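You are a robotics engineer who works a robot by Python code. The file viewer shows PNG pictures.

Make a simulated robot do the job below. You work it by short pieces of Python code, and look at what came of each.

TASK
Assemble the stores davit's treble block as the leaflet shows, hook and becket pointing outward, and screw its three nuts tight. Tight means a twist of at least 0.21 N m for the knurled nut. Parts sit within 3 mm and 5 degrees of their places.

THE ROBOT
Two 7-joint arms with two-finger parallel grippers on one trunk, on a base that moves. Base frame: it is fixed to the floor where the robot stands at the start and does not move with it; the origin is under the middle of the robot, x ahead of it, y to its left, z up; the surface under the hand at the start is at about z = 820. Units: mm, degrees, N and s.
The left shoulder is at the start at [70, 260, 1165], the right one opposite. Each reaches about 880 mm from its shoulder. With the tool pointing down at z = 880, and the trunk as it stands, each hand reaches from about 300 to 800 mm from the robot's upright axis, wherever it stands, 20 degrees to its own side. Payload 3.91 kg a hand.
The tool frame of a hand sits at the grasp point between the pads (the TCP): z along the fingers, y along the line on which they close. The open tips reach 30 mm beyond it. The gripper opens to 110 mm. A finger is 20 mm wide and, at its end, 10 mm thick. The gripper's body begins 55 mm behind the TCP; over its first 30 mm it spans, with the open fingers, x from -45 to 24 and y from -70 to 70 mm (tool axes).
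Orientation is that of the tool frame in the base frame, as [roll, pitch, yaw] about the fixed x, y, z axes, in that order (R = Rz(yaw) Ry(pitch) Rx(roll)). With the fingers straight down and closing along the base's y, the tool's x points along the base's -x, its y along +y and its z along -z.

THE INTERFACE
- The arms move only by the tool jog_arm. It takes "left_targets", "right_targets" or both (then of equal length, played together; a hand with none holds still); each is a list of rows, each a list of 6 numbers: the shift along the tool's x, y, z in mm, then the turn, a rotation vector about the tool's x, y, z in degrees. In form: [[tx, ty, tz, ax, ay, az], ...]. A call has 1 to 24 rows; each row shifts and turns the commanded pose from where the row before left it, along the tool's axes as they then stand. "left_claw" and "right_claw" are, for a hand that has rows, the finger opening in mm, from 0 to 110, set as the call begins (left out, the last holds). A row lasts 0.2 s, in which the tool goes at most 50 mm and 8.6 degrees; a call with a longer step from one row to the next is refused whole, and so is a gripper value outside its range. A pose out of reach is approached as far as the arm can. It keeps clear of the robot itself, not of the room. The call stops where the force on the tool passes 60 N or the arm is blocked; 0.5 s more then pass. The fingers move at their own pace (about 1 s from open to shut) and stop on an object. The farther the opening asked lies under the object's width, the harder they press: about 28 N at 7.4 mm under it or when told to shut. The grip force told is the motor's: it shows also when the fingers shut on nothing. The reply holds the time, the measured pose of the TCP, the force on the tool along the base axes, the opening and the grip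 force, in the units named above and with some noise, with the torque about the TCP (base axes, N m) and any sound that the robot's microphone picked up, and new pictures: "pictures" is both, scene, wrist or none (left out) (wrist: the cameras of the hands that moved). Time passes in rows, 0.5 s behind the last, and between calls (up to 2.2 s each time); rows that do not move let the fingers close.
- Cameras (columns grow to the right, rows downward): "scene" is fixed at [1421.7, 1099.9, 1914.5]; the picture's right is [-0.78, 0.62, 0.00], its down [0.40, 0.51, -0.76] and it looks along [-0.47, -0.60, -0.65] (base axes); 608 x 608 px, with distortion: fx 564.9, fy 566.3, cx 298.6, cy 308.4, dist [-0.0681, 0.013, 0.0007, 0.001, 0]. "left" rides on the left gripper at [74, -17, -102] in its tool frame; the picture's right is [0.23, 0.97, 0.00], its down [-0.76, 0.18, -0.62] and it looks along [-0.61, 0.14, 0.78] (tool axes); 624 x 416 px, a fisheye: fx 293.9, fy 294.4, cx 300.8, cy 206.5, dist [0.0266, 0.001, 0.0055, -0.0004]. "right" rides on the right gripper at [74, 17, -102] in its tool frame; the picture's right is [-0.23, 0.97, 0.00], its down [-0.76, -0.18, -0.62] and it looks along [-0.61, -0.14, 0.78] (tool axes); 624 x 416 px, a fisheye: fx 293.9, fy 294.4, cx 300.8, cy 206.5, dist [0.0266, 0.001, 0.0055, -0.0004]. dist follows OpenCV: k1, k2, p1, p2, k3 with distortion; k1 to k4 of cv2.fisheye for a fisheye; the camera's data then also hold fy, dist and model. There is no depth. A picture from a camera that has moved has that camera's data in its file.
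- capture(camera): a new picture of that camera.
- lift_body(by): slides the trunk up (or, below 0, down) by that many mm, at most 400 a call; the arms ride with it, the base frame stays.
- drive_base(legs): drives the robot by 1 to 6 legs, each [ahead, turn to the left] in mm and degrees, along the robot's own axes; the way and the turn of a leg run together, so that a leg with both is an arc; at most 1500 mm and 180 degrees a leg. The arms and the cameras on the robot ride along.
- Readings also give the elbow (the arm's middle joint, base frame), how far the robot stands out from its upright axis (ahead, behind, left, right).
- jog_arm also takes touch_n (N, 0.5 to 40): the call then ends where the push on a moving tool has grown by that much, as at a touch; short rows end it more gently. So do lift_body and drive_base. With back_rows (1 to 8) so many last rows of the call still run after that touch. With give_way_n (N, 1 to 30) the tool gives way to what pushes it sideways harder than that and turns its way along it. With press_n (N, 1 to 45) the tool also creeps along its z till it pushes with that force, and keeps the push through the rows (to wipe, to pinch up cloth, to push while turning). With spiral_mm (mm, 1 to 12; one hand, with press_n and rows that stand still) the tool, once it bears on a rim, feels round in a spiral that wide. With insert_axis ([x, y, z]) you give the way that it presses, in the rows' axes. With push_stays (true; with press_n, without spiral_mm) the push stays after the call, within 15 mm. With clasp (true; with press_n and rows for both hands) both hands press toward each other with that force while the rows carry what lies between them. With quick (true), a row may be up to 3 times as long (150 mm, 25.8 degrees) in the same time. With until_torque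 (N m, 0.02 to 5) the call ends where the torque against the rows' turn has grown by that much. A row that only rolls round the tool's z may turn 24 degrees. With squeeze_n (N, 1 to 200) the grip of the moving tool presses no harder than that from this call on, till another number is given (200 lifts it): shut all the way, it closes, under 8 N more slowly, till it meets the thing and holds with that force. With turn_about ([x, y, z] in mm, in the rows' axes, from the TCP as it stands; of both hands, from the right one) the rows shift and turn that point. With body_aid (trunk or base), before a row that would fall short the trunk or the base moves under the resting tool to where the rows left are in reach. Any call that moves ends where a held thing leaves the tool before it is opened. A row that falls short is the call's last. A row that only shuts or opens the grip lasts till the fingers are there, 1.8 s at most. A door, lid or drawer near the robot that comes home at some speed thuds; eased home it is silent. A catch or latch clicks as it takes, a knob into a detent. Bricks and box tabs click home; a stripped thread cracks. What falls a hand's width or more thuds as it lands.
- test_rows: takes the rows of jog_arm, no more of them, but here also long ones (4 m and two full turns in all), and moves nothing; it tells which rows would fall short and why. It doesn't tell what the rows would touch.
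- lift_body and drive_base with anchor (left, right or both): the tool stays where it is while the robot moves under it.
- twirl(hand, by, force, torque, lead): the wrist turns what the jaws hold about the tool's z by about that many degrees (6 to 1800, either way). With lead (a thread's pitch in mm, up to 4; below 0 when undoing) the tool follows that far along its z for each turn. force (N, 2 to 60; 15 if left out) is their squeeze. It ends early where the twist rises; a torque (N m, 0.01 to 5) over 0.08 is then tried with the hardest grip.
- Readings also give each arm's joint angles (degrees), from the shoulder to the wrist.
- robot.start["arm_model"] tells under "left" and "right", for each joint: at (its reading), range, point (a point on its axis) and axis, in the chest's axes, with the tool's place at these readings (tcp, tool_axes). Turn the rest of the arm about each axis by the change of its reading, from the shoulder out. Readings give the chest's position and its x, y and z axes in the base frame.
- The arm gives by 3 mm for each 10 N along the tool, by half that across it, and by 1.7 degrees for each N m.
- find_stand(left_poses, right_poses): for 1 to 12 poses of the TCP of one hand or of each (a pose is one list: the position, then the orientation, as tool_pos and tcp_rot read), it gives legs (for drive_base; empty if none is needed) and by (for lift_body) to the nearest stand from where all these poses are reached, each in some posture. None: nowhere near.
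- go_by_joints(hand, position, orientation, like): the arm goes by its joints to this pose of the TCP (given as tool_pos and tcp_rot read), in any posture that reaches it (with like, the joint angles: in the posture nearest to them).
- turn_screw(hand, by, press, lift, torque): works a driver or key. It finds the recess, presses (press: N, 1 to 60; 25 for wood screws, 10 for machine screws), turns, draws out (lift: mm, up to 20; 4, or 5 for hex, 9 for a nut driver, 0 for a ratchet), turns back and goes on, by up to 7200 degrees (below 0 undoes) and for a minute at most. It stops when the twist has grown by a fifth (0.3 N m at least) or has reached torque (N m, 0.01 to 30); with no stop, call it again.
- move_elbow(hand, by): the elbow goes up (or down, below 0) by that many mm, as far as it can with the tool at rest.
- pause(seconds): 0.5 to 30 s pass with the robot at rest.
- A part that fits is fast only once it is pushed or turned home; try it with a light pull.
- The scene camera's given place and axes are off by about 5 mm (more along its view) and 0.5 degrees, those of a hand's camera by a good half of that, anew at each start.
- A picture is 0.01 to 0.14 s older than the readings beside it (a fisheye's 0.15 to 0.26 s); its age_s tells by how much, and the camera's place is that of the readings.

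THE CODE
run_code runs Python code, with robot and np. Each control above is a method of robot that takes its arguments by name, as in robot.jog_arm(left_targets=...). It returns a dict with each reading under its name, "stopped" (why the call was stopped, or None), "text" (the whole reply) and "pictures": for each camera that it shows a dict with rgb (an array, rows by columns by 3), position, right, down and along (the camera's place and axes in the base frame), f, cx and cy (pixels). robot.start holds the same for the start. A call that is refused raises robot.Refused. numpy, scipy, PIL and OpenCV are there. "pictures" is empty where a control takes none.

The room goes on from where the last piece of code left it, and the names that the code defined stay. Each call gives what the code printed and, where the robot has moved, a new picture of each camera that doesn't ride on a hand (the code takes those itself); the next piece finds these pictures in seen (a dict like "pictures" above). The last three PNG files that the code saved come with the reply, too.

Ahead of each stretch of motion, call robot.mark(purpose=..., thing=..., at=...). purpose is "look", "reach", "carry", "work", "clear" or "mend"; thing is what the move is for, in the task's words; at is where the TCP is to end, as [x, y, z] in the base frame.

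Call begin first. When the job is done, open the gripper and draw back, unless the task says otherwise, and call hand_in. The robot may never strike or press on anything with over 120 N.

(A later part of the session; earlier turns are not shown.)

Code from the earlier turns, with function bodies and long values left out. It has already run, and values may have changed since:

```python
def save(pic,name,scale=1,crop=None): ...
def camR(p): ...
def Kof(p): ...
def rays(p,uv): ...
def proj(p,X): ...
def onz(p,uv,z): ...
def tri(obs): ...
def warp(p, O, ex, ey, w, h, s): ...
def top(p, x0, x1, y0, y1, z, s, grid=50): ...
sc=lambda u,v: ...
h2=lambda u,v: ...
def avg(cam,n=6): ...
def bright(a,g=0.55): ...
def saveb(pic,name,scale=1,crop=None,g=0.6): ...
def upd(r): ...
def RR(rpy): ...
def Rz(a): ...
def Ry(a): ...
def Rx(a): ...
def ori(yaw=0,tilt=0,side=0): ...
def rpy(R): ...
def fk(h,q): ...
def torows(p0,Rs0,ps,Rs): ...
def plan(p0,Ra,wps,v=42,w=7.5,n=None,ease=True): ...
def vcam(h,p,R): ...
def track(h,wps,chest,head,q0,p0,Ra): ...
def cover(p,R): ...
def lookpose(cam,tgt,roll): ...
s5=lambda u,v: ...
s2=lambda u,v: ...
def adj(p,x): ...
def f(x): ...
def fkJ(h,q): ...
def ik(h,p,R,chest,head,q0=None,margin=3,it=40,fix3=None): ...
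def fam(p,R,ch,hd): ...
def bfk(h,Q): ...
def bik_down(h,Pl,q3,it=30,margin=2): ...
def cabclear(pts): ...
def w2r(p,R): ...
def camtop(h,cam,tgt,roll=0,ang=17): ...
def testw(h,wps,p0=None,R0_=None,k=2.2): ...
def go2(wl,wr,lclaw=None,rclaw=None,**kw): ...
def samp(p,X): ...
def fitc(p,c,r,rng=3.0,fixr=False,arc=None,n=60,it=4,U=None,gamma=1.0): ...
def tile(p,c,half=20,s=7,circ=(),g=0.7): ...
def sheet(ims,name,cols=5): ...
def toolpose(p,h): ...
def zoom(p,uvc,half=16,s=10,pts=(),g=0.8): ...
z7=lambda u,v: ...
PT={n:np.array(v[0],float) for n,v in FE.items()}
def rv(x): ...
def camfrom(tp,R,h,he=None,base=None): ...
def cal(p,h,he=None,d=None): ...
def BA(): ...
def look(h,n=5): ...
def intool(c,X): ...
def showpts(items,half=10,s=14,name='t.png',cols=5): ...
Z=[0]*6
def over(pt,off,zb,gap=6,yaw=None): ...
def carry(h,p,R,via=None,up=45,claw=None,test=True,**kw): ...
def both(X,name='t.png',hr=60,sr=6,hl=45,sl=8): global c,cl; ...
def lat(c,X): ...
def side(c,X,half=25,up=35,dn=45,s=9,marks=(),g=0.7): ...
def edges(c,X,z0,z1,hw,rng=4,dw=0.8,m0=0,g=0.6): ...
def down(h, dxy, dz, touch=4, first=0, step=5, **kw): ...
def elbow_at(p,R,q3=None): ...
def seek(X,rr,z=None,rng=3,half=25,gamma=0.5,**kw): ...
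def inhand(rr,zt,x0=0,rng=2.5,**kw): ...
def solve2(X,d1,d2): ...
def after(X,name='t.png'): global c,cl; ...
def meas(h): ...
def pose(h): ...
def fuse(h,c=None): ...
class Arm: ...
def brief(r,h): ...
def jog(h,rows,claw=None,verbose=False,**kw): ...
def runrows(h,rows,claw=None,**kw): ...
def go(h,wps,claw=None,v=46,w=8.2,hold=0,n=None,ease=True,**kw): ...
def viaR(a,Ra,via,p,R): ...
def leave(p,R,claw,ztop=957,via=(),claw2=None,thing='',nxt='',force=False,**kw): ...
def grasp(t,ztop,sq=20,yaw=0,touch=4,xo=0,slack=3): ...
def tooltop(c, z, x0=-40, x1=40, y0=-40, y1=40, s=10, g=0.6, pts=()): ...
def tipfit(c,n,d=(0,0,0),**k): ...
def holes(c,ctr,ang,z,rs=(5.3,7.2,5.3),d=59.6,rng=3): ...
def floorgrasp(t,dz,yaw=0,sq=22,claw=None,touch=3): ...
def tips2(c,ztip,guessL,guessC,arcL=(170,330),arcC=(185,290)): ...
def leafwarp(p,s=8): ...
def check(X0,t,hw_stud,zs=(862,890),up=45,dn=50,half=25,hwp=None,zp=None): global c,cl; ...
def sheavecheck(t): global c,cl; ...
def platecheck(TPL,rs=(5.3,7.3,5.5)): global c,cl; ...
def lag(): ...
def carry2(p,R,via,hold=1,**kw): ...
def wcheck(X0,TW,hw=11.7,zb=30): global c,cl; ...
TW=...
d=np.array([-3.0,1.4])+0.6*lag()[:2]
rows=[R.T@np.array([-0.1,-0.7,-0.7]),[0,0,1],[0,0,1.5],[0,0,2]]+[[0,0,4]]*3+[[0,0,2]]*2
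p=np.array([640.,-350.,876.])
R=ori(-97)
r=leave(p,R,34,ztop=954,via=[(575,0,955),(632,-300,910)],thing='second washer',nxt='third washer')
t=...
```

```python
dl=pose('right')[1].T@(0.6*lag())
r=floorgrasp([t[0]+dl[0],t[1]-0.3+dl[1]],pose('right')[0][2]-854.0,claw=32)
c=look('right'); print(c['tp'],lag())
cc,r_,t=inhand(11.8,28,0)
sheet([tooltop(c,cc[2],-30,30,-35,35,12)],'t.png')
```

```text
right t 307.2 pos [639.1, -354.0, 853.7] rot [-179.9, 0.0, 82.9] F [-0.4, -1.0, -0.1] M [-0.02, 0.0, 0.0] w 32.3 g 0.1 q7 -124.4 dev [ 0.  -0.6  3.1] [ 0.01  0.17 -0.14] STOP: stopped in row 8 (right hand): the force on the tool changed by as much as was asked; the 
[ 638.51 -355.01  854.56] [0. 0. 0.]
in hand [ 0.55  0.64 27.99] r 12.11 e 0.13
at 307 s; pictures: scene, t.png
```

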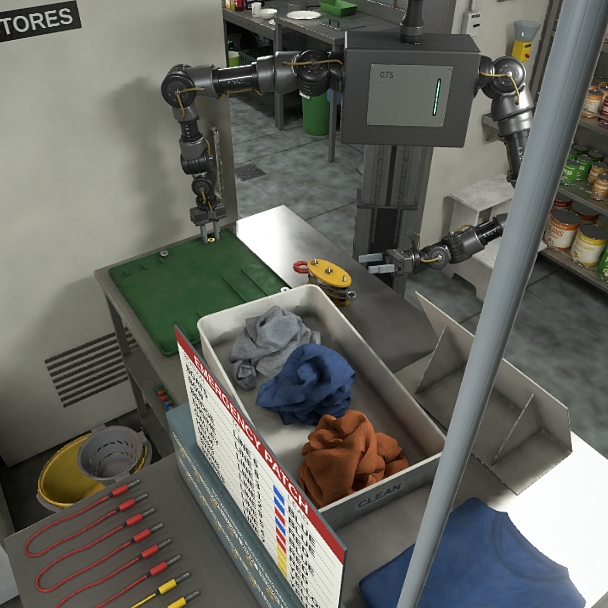

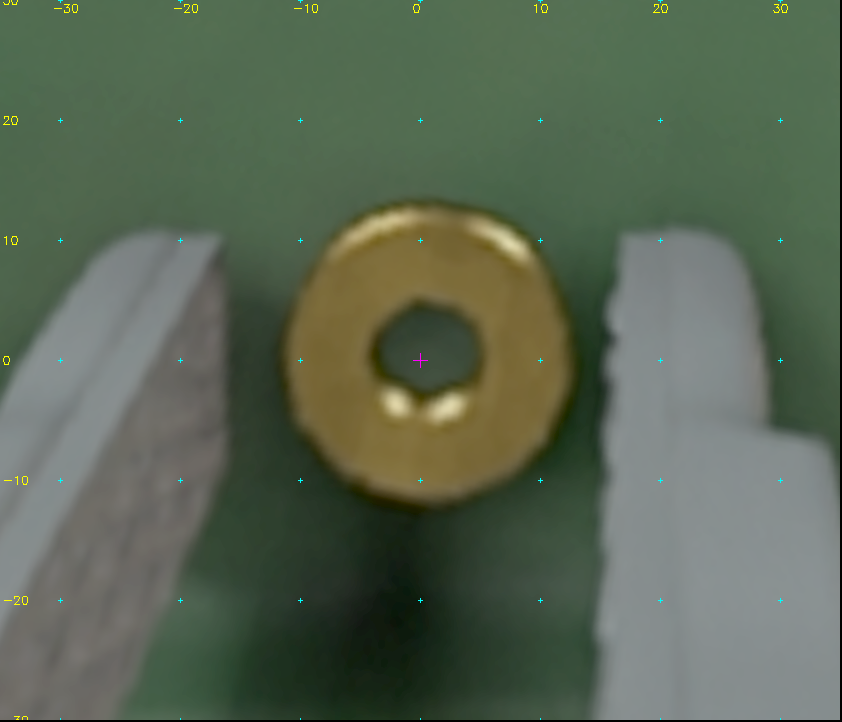

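```python
r=jog('right',[[0,0.5,0.7],Z],claw=0)
robot.mark(purpose='carry',thing='third washer',at=[507.0,169.0,930.])
r=jog('right',[[0,0,-2],[0,0,-4],[0,0,-8],[0,0,-10]])
c=look('right',8)
cc,r_,t=inhand(11.7,28,0.2)
a,ra,e=fitc(c,cc,4.4,rng=1.5,gamma=0.5); ta=intool(c,a); print(ta,ra,e)
sheet([tooltop(c,cc[2],-20,20,-25,25,18)],'u.png')
if 20<r['right_gripper_width']<23 and abs(ra-4.6)<0.5 and abs(ta[0]-0.4)<1.2:
    TW=np.array([ta[0]-0.25,-0.1,28]); YW=-175
    pS,RS=over(PT['tL']+[-1,0.5,0],TW,30,gap=4,yaw=YW); print(pS)
    r=carry2(pS,RS,[(628,-300,910),(560,10,958),(518,135,957)],hold=3)
    if r: pc=wcheck(PT['tL'],TW)
```

```text
right t 307.9 pos [639.6, -354.0, 853.7] rot [-179.9, 0.0, 82.9] F [0.3, -0.6, 1.1] M [0.03, -0.02, -0.04] w 22.9 g 28.5 q7 -124.4 dev [-0.   0.1  0.7] [ 0.02  0.11 -0.12] STOP: None
right t 309.2 pos [638.6, -354.1, 877.4] rot [-179.9, 0.1, 83.0] F [0.3, 0.8, 0.4] M [0.0, 0.04, 0.01] w 22.9 g 27.9 q7 -126.7 dev [-0.9  0.3 -0. ] [-0.06  0.07  0.  ] STOP: None
in hand [ 0.23 -0.04 28.  ] r 12.25 e 0.18
[ 0.41  0.38 28.  ] 4.486994628920795 0.1306818953019357
[505.9  169.4  949.97]
right t 312.8 pos [507.5, 168.6, 949.6] rot [179.9, 0.0, 5.1] F [0.1, 0.6, 0.2] M [0.0, 0.0, 0.04] w 22.9 g 28.5 q7 47.3 dev [ 1.  -0.3 -0.6] [-0.04 -0.06  0.04] STOP: None
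elbow [699.3, 65.2, 1301.4]
part at [506.6  169.67 921.16] X0-part [ 0.45 -0.66] left stud [(np.float64(0.2), np.float64(3.4), 904, 912)] lat [-0.21 -0.98  0.  ] [0.16 0.99 0.  ] lag [ 0.63 -0.19 -0.35]
at 313 s; pictures: scene, u.png, t.png
```

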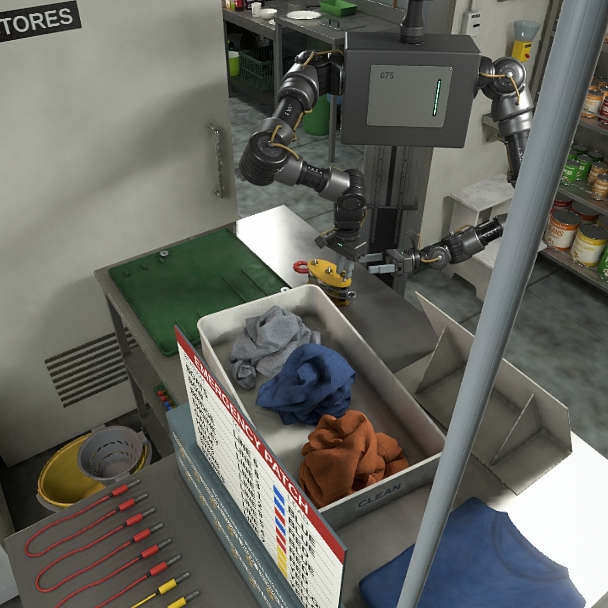

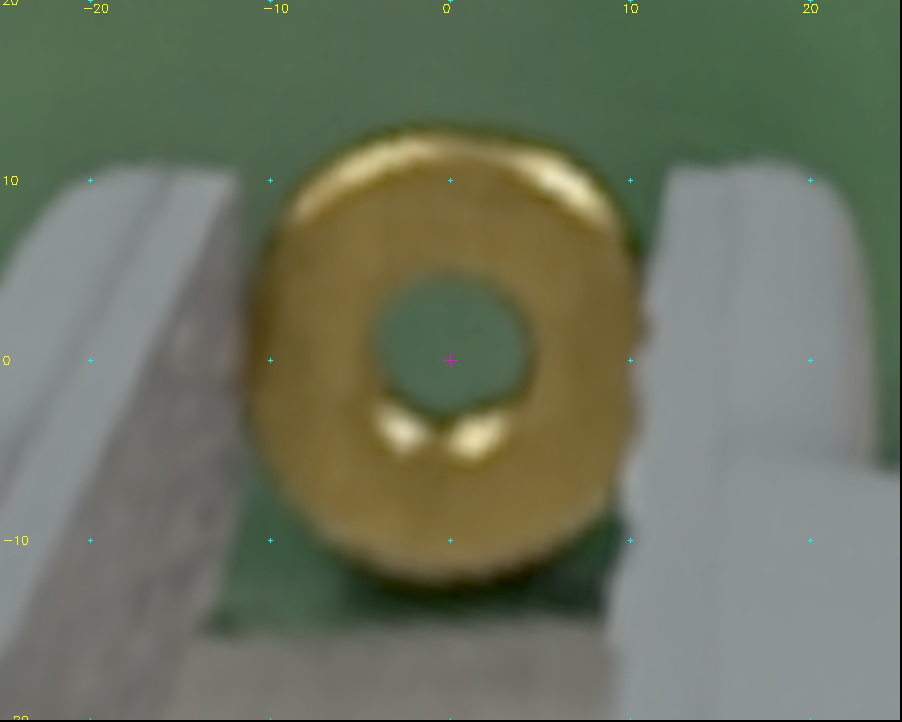

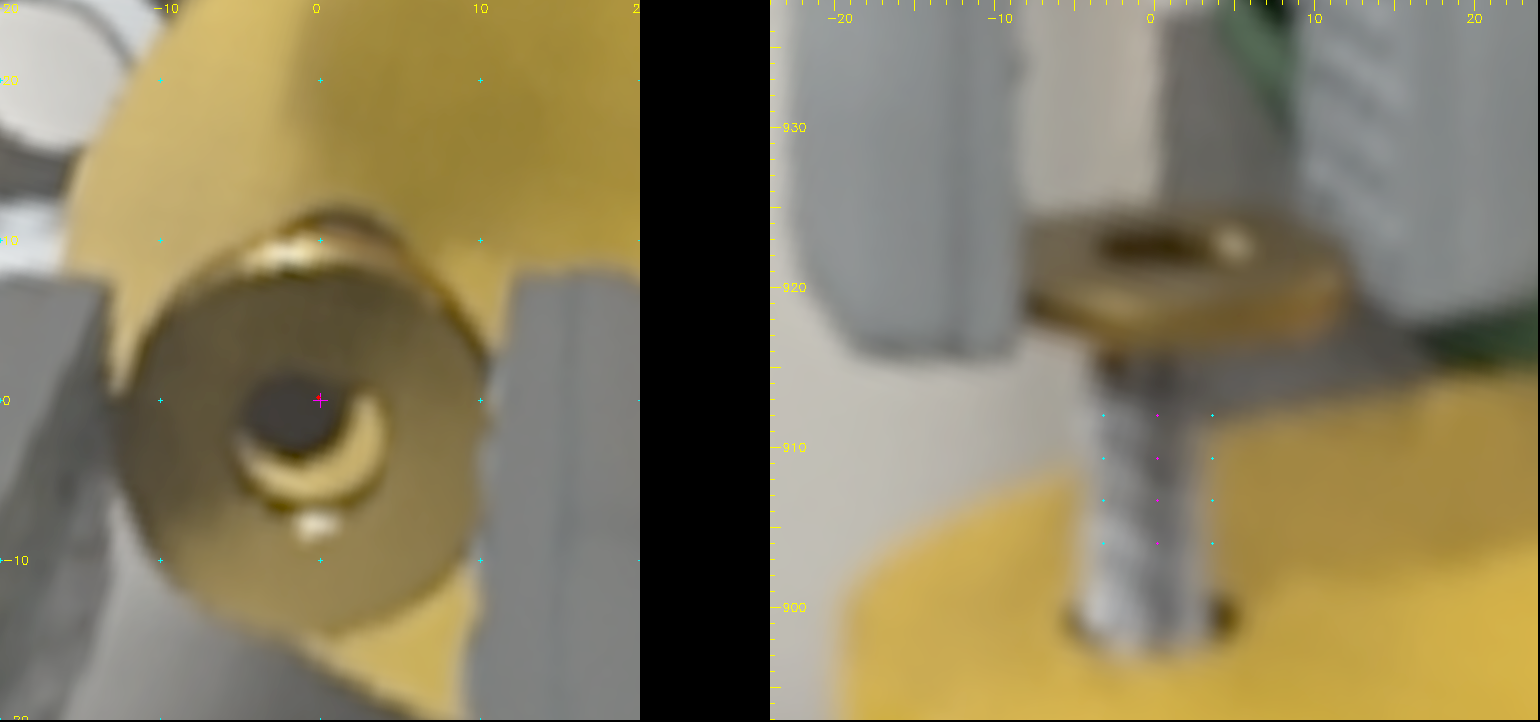

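```python
rows=[[-0.25,-1.35,1.0],[0,0,0.7],[0,0,1],[0,0,1.5],[0,0,2]]+[[0,0,4]]*3+[[0,0,2]]*2
r=jog('right',rows,touch_n=3)
pc=wcheck(PT['tL'],TW)
```

```text
right t 314.3 pos [505.8, 170.1, 945.8] rot [179.9, 0.0, 5.2] F [0.4, -0.2, -0.8] M [-0.01, -0.02, -0.02] w 22.9 g 27.8 q7 47.0 dev [-0.6 -0.2 18.4] [-0.06 -0.04  0.15] STOP: stopped in row 5 (right hand): the force on the tool changed by as much as was asked; the 
part at [505.03 170.76 917.98] X0-part [ 2.02 -1.75] left stud [(np.float64(0.85), np.float64(3.3), 904, 912)] lat [-0.2  -0.98  0.  ] [0.14 0.99 0.  ] lag [0. 0. 0.]
at 314 s; pictures: scene, t.png
```

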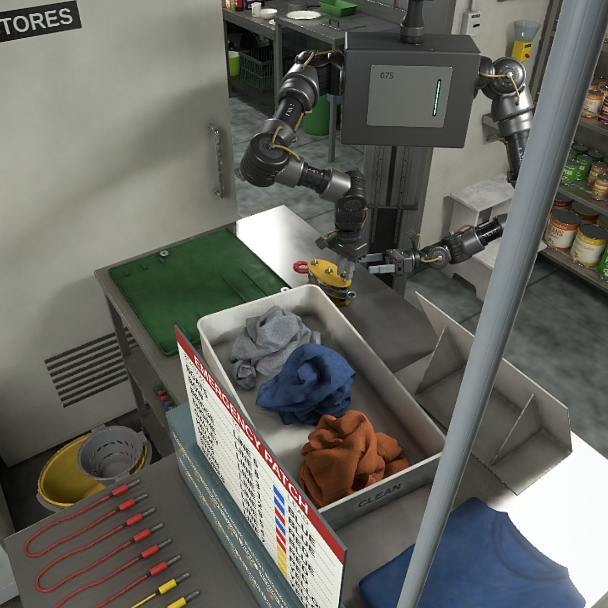

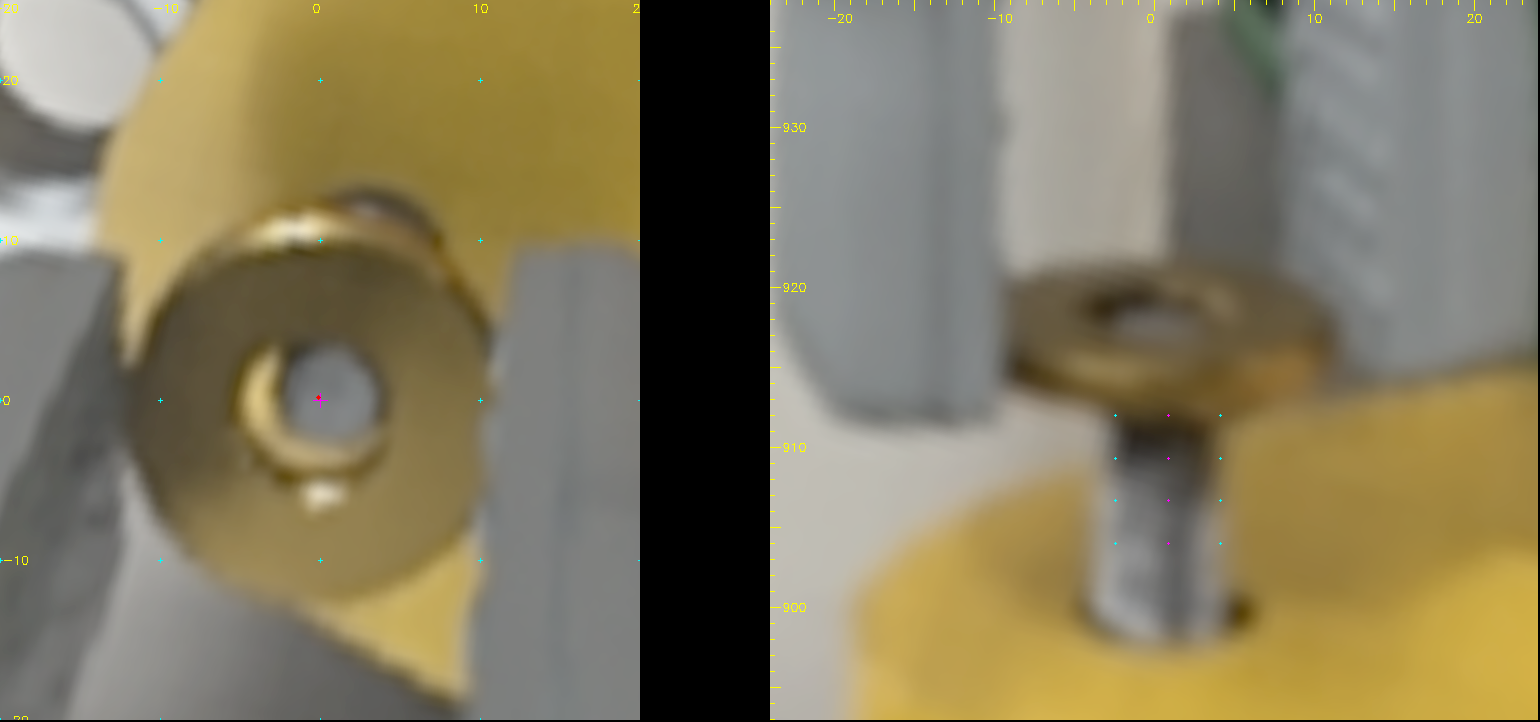

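```python
rows=[[0.3,0.65,-0.2],[0,0,0.7],[0,0,1.3],[0,0,2]]+[[0,0,4]]*2+[[0,0,2]]*3
r=jog('right',rows,touch_n=3)
pc=wcheck(PT['tL'],TW)
```

```text
right t 316.0 pos [503.9, 169.5, 942.8] rot [179.9, 0.0, 5.2] F [0.0, 0.3, 0.4] M [-0.02, -0.02, -0.01] w 22.9 g 28.1 q7 46.5 dev [-0.8  0.7 15. ] [-0.03  0.01  0.08] STOP: stopped in row 6 (right hand): the force on the tool changed by as much as was asked; the 
part at [506.07 171.43 915.28] X0-part [ 0.98 -2.42] left stud [(np.float64(0.45), np.float64(3.3), 904, 912)] lat [-0.2  -0.98  0.  ] [0.13 0.99 0.  ] lag [0. 0. 0.]
at 316 s; pictures: scene, t.png
```

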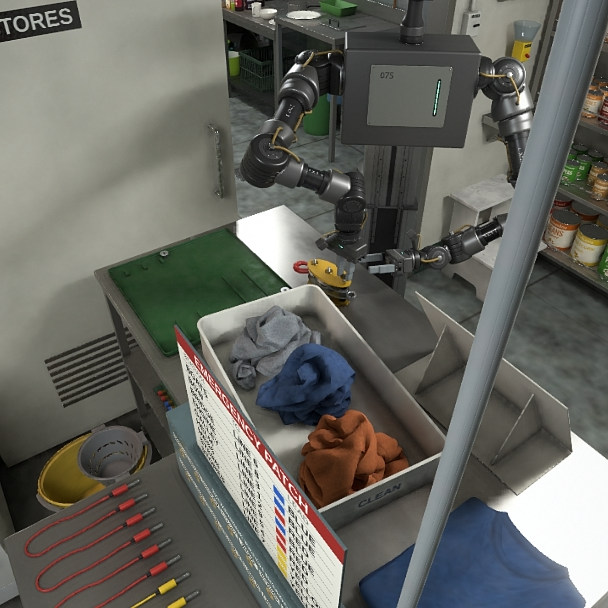

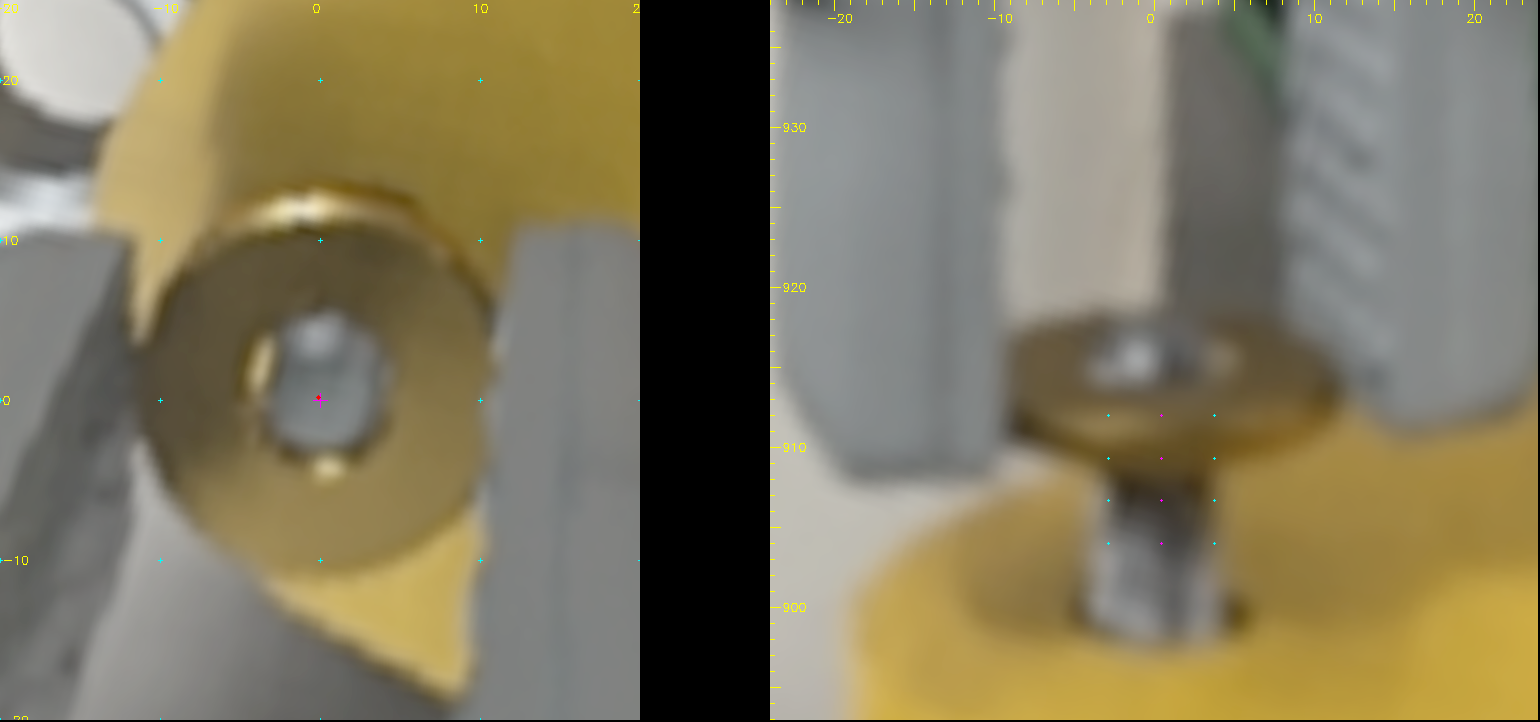

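```python
rows=[[0.1,0.35,1]]+[[0,0,3]]*3+[[0,0,2]]*3
r=jog('right',rows,touch_n=5)
pc=wcheck(PT['tL'],TW)
```

```text
right t 318.1 pos [505.9, 170.2, 929.9] rot [179.9, 0.0, 5.1] F [1.6, -1.0, 0.9] M [-0.02, -0.01, -0.01] w 22.9 g 28.5 q7 44.5 dev [0.  0.8 3.2] [ 0.04  0.04 -0.04] STOP: stopped in row 7 (right hand): the force on the tool changed by as much as was asked; the 
part at [504.36 171.68 902.48] X0-part [ 2.69 -2.67] left stud [(np.float64(1.05), np.float64(3.3), 904, 912)] lat [-0.2  -0.98  0.  ] [0.14 0.99 0.  ] lag [ 0.  0. -0.]
at 318 s; pictures: scene, t.png
```

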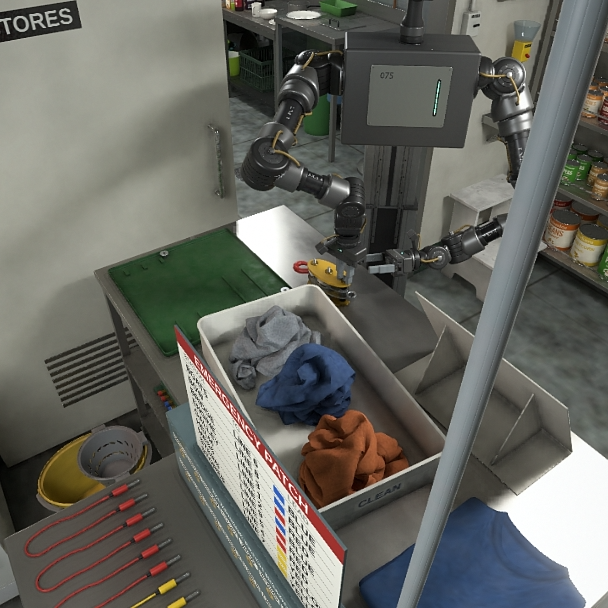

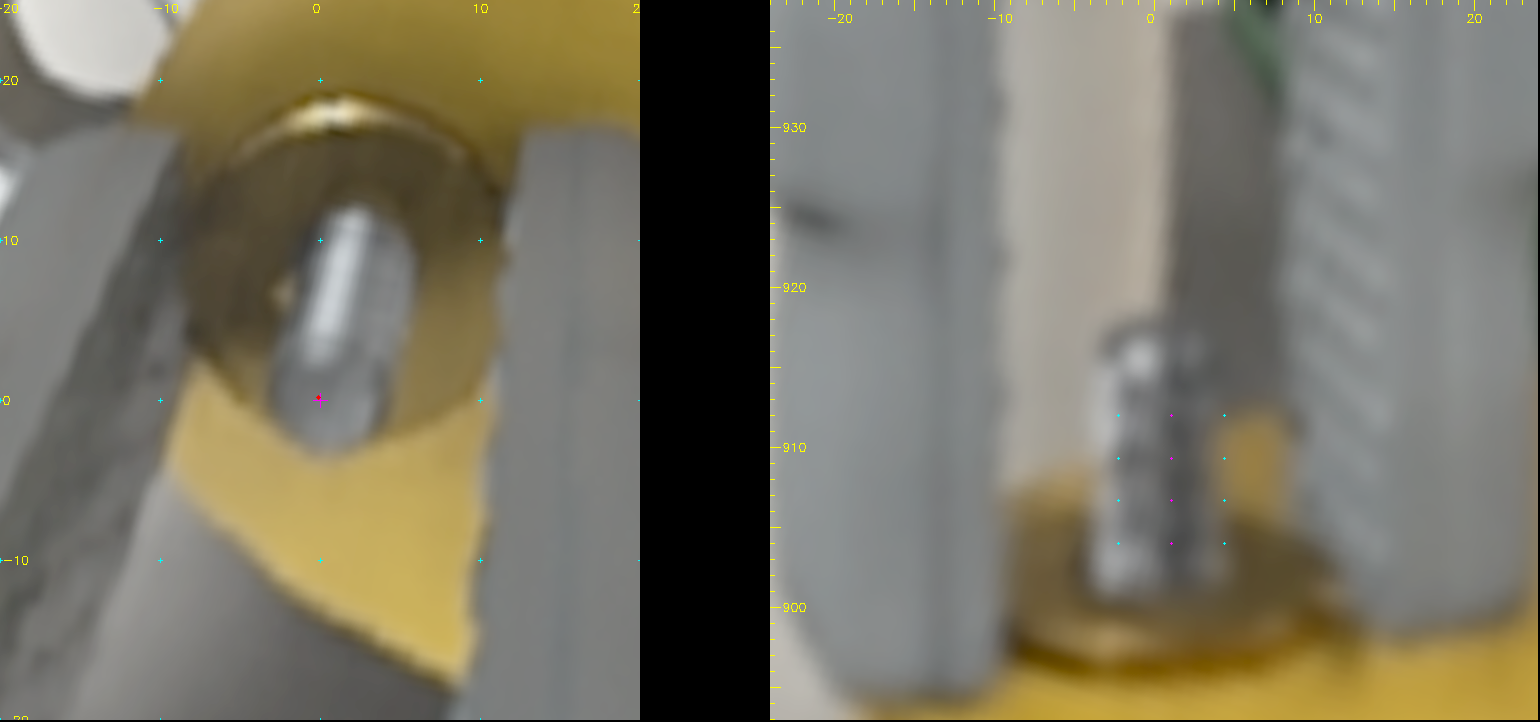

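```python
p=np.array([617.,34.,882.]); R=ori(-183)
r=leave(p,R,36,ztop=954,via=[(560,90,954),(608,42,930)],claw2=42,thing='third washer',nxt='first knurled nut')
if r:
    c=look('right',8); cl=look('left',8)
    cc,r_=seek(np.array([617,34,836.5]),14.8,rng=3); t=intool(c,cc)
    save(c,'a.png',2)
    sheet([tooltop(c,836.5,-40,40,-50,50,9),side(cl,PT['tC'],90,up=25,dn=95,s=5)],'t.png'); print(lag())
```

```text
every row is in reach (array([  67.,   49., -115.,  113.,  -54.,  -30.,   19.]), np.float64(0.1), array([ 745., -125., 1272.]), 396)
right t 321.2 pos [617.2, 33.8, 882.3] rot [-179.8, 0.1, -3.0] F [-0.4, 0.0, -0.2] M [0.01, 0.0, -0.01] w 41.7 g 0.1 q7 18.7 dev [-0.9 -0.2  0.1] [ 0.17 -0.   -0.06] STOP: None
elbow [744.8, -124.6, 1276.1] chest [146.0, -0.5, 1391.8]
found [616.09  34.12 836.5 ] r 14.46 e 0.13 tool [ 0.92 -0.2  45.44]
[-0.51 -0.1   0.07]
at 321 s; pictures: scene, a.png, t.png
```

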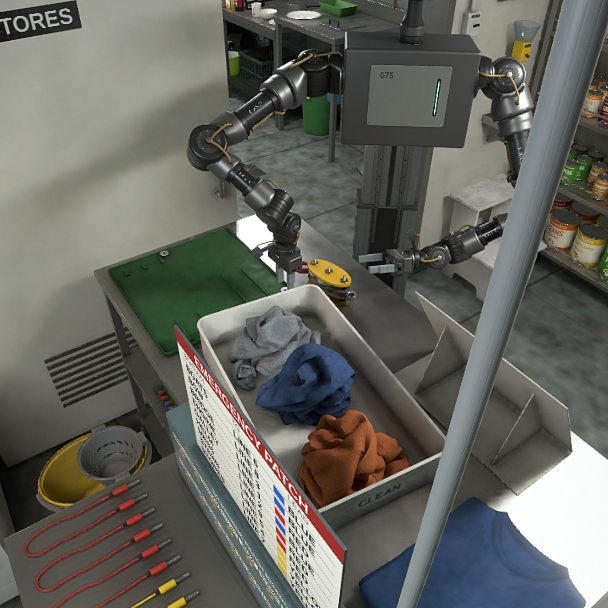

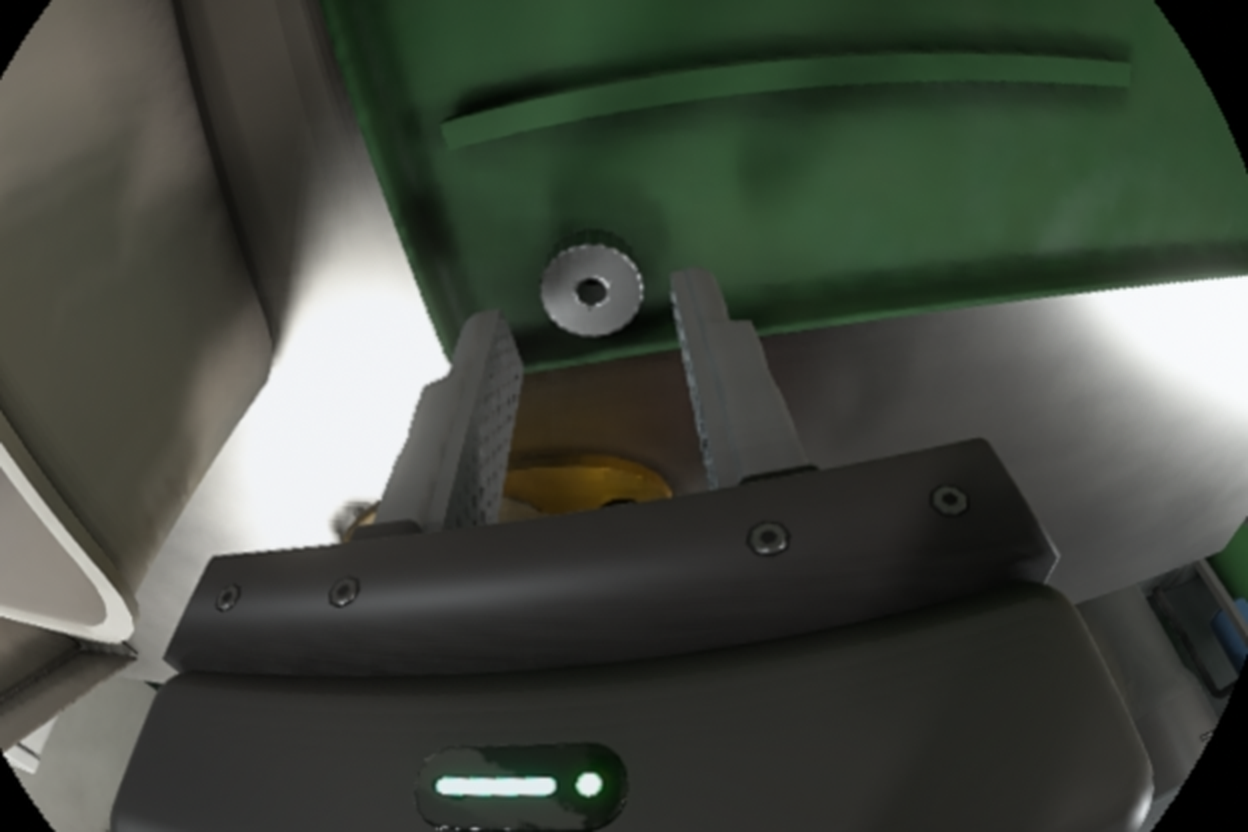

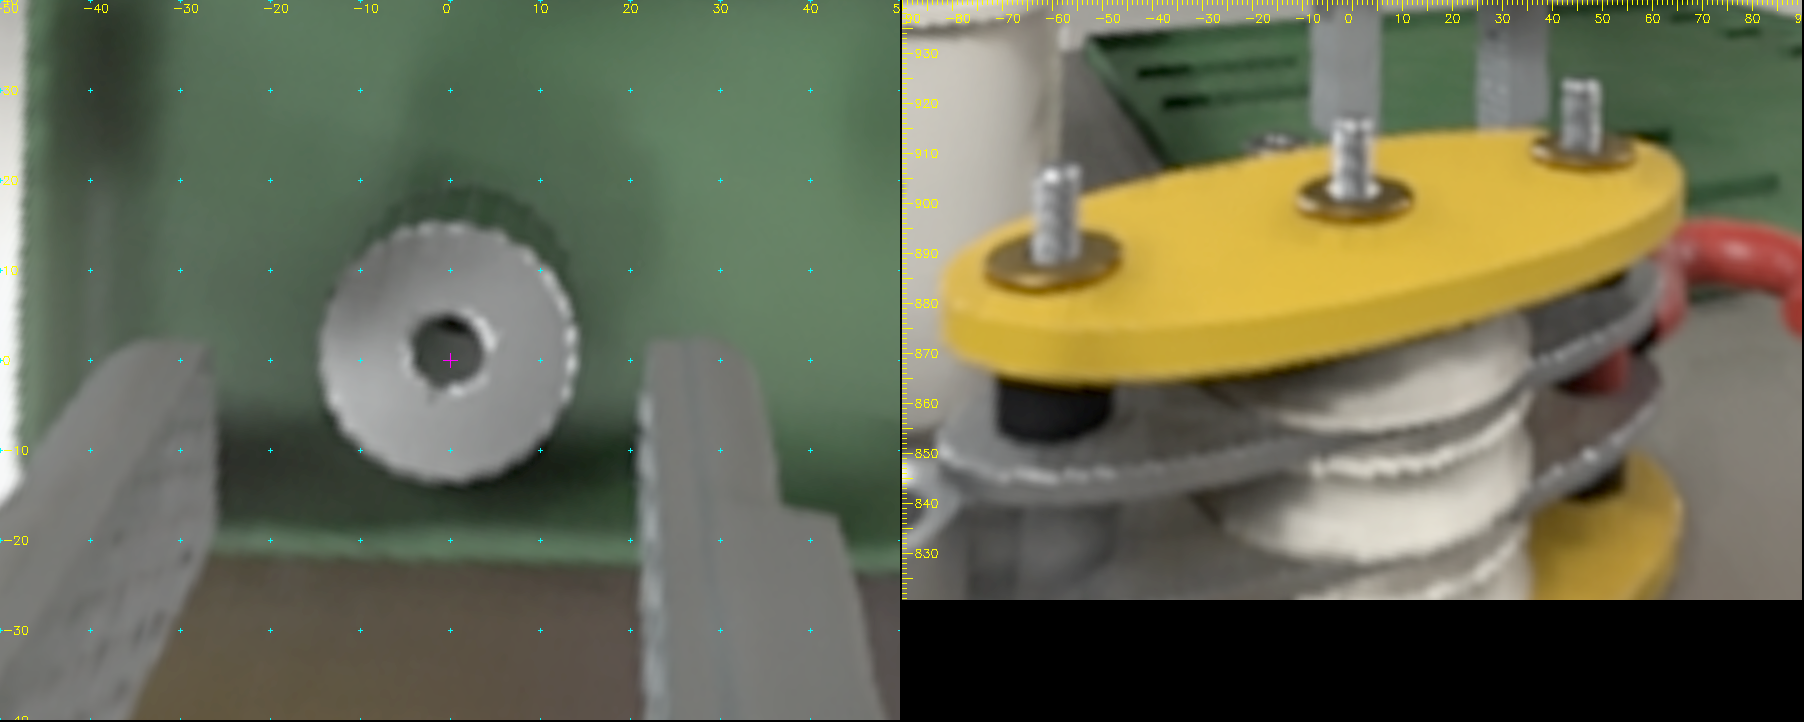

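```python
tt=t.copy(); tt[0]+=-0.5+ (pose('right')[1].T@(0.6*lag()))[0]; tt[1]-=0.2
r=grasp(tt,18.8,sq=200)
if r:
    c=look('right',8); z0=c['tp'][2]; cc,r_,t=inhand(14.3,19.5,0)
    robot.mark(purpose='carry',thing='first knurled nut',at=[511.,110.5,946.])
    r=jog('right',[[0,0,-2],[0,0,-4],[0,0,-8],[0,0,-10]])
    c=look('right',8); cc,r_,t=inhand(14.3,19.5,t[0])
    a,ra,e=fitc(c,cc,4.0,rng=1.5,gamma=0.5); ta=intool(c,a); print(z0,ta,ra,e)
    sheet([tooltop(c,cc[2],-20,25,-25,25,18)],'u.png')
```

```text
right t 322.7 pos [616.5, 35.2, 854.5] rot [-179.8, 0.0, -3.0] F [-0.1, -0.7, 0.3] M [0.03, 0.0, 0.01] w 41.7 g 0.2 q7 15.4 dev [-0.4  1.3 -0.7] [ 0.13 -0.06 -0.04] STOP: None
right t 323.7 pos [616.5, 33.8, 855.0] rot [-179.8, 0.1, -3.0] F [-0.6, 0.6, 0.2] M [-0.02, 0.01, 0.0] w 28.1 g 28.5 q7 15.4 dev [-0.6 -0.2 -0.1] [0.06 0.03 0.04] STOP: None
in hand [ 1.34 -0.2  19.5 ] r 14.62 e 0.14
right t 324.9 pos [617.0, 33.0, 879.3] rot [-179.8, 0.1, -3.0] F [0.7, 0.1, 0.3] M [0.03, 0.0, 0.02] w 28.1 g 28.2 q7 18.5 dev [-0.4 -0.9  0. ] [ 0.11  0.03 -0.01] STOP: None
in hand [ 1.58 -0.18 19.5 ] r 14.45 e 0.13
855.0304523974274 [ 1.53 -0.16 19.5 ] 4.014434141232187 0.1034575893491238
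at 325 s; pictures: scene, u.png
```

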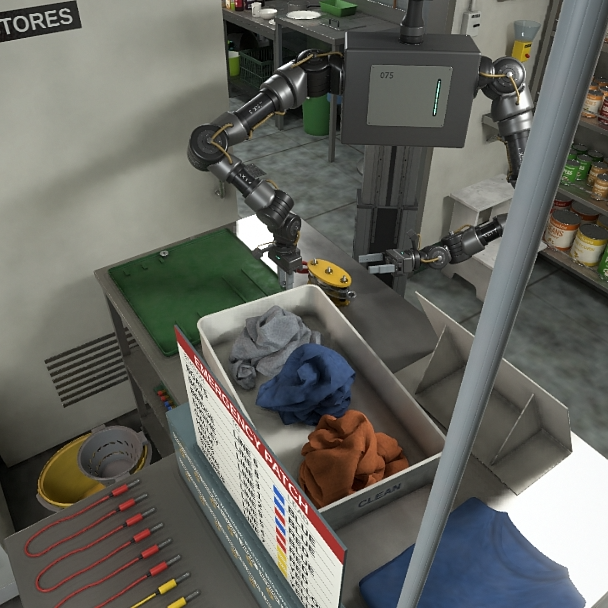

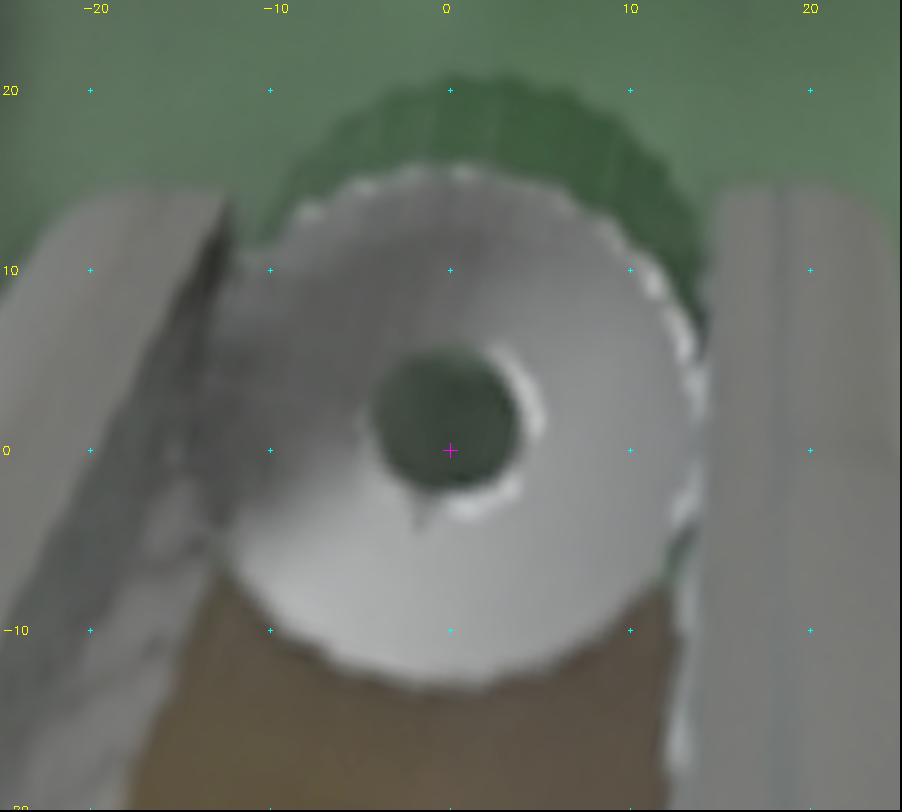

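```python
TN=np.array([1.55,-0.17,19.5]); ZBN=30.8
ST={'tR':np.array([517.8,50.4,915.7]),'tC':np.array([511.8,110.0,915.7]),'tL':np.array([506.0,169.8,915.7])}
pS,RS=over(ST['tC'],TN,ZBN,gap=5,yaw=-25); print(pS)
r=carry2(pS,RS,[(605,45,925),(545,92,958)],hold=2)
if r:
    pc=wcheck(ST['tC'],TN); save(c,'a.png',2)
```

```text
[513.28 109.5  951.5 ]
right t 329.6 pos [513.6, 110.0, 951.7] rot [-179.8, 0.2, 155.0] F [0.1, -0.1, 0.2] M [-0.03, -0.01, 0.0] w 28.1 g 28.4 q7 -100.3 dev [ 0.9  0.7 -0.1] [-0.16 -0.08 -0.02] STOP: None
elbow [716.9, 40.7, 1315.2]
part at [513.32 110.96 931.52] X0-part [-1.52 -0.96] left stud [(np.float64(-0.2), np.float64(3.3), 904, 912)] lat [-0.43 -0.9   0.  ] [-0.66 -0.75  0.  ] lag [ 0.55  0.44 -0.08]
at 330 s; pictures: scene, t.png, a.png
```

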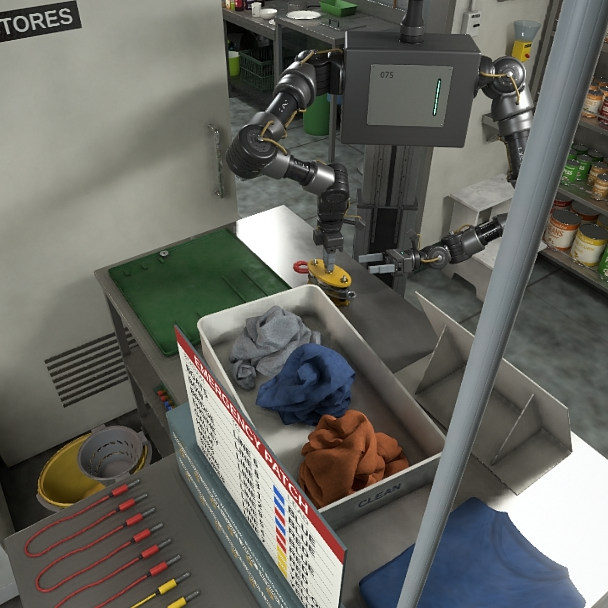

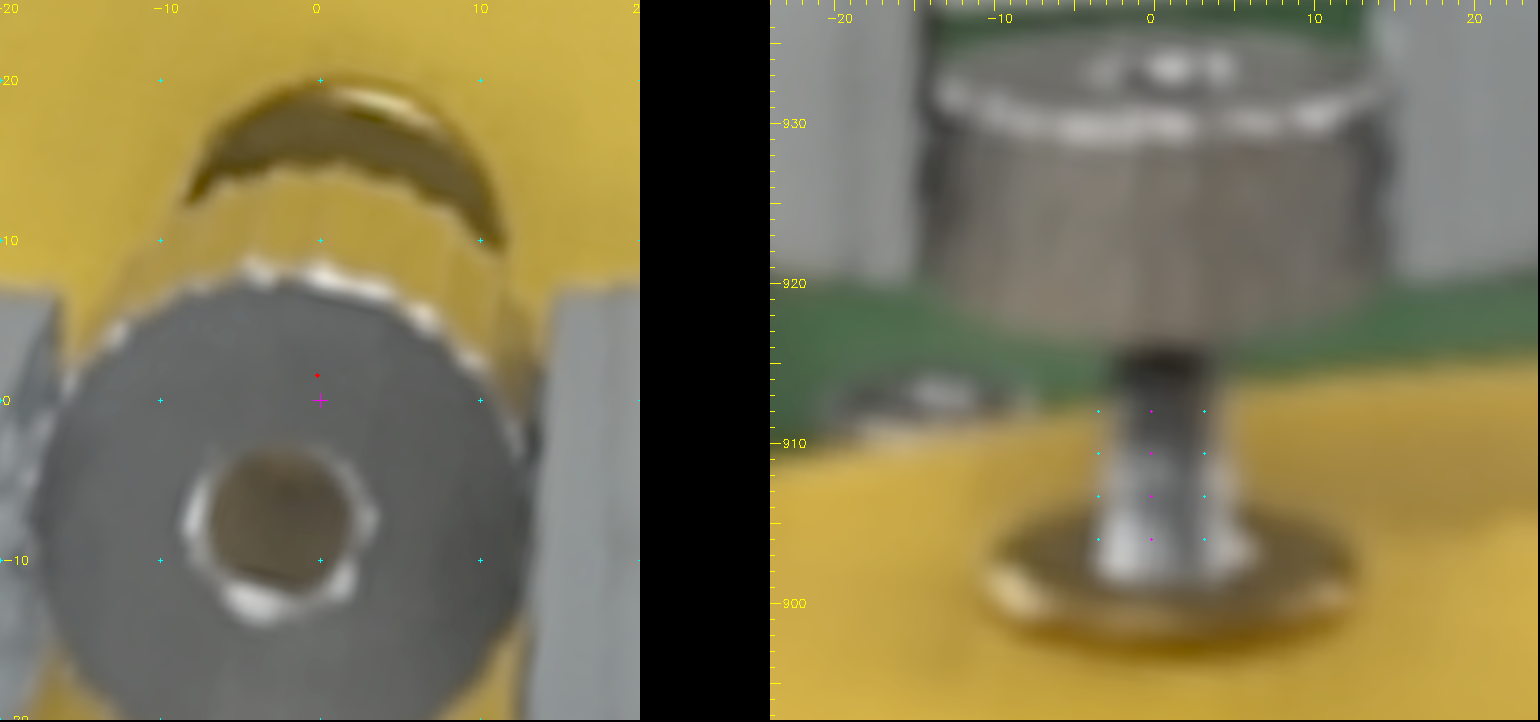

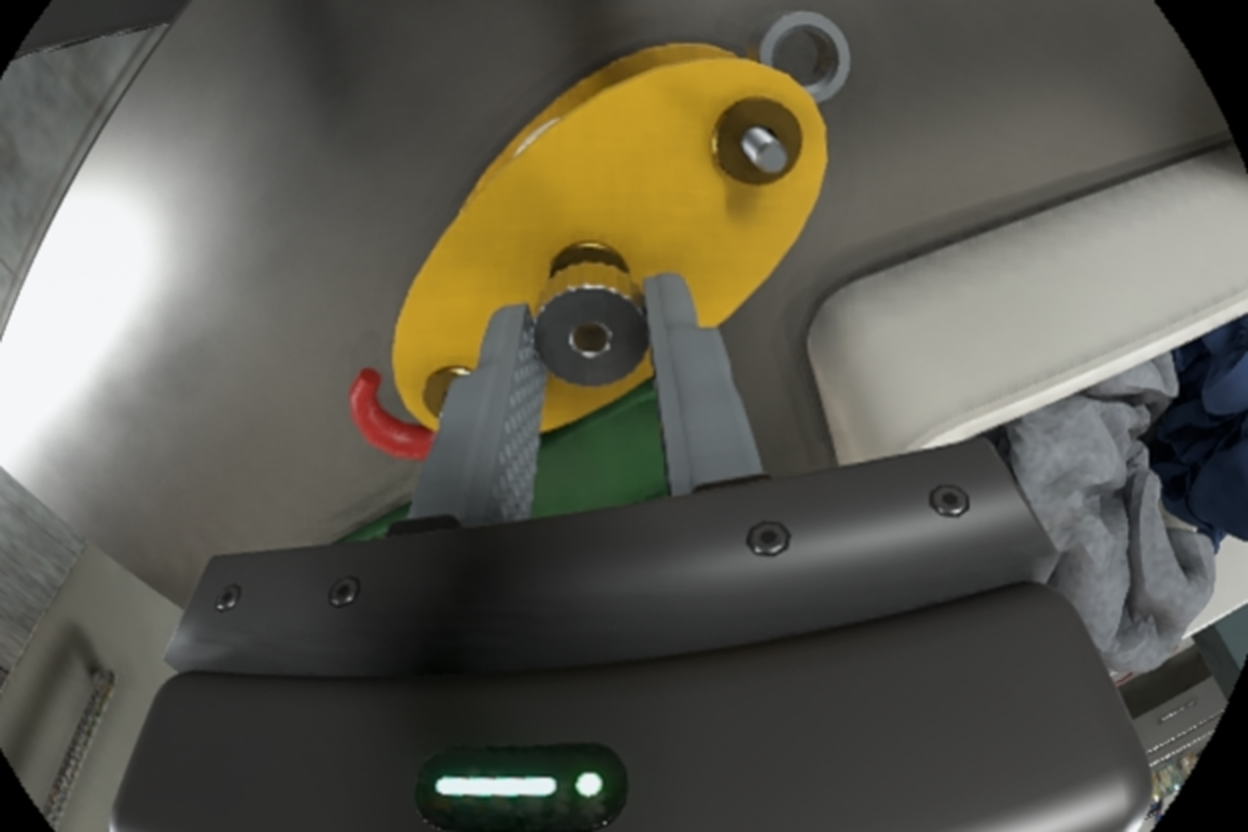

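```python
c=look('right',10); cl=look('left',10)
wL,rl,e=fitc(c,[506,170,902.0],11.9,rng=2.5,gamma=0.7); print('washer L',wL,rl,e)
aL,_,e=fitc(c,[wL[0],wL[1],915.7],3.8,rng=1.5,fixr=True); print('tip L',aL,e)
wC,rc,e=fitc(c,[512,110,901.0],11.9,rng=2,gamma=0.7,fixr=True,arc=(95,195)); print('washer C',wC,rc,e)
cc,r_,t=inhand(14.4,19.5,1.5); print('nut',cc)
b,rb,e=fitc(c,[502,207,868.],14,rng=4,gamma=0.7,arc=(20,200)); print('becket ring',b,rb,e)
u=(wL-wC)[:2]; print('row',np.degrees(np.arctan2(u[1],u[0])),np.linalg.norm(u),'becket',np.degrees(np.arctan2(b[1]-wL[1],b[0]-wL[0])),np.linalg.norm((b-wL)[:2]))
sheet([tile(c,np.array([505,190,868.]),45,8,[(b,rb),((wL[0],wL[1],868),4)]),tile(c,np.array([522,10,860.]),45,8,[((517.9,50.4,860),4)])],'t.png')
```

```text
washer L [506.15 170.59 902.  ] 11.881952274846737 0.10401626905569407
tip L [506.69 170.06 915.7 ] 0.17426917148436444
washer C [512.63 109.02 901.  ] 11.9 0.18950300075289125
in hand [ 1.18 -0.07 19.5 ] r 13.74 e 0.11
nut [513.7  110.89 931.52]
becket ring [502.9  200.39 868.  ] 14.781240761789535 0.08003285889995573
row 96.00006001806622 61.911838096372556 becket 96.23667939280043 29.980290057545556
at 330 s; pictures: t.png
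```

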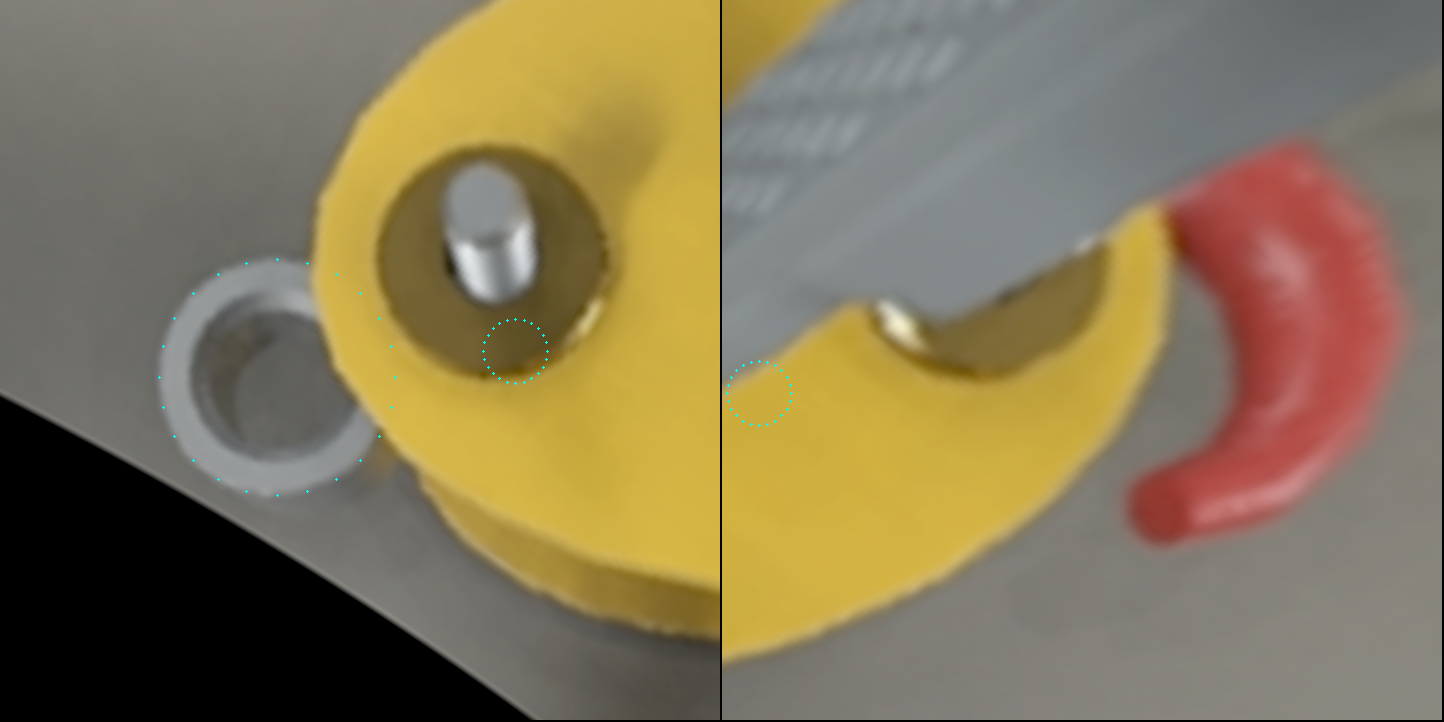

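```python
p,R=pose('right')
rows=[R.T@np.array([-0.55,-0.45,-1.5])]+[[0,0,1.2]]*7
r=jog('right',rows,touch_n=4)
pc=wcheck(ST['tC'],TN)
```

```text
right t 332.1 pos [513.6, 107.9, 941.3] rot [-179.9, 0.1, 154.9] F [0.1, 1.3, -0.9] M [0.06, 0.0, -0.01] w 28.1 g 28.1 q7 -101.9 dev [ 1.2 -1.1 -0.4] [-0.09 -0.08 -0.08] STOP: stopped in row 8 (right hand): the force on the tool changed by as much as was asked; the 
part at [513.65 109.03 921.42] X0-part [-1.85  0.97] left stud [(np.float64(-1.55), np.float64(4.85), 904, 912)] lat [-0.44 -0.9   0.  ] [-0.64 -0.77  0.  ] lag [0. 0. 0.]
at 332 s; pictures: scene, t.png
```

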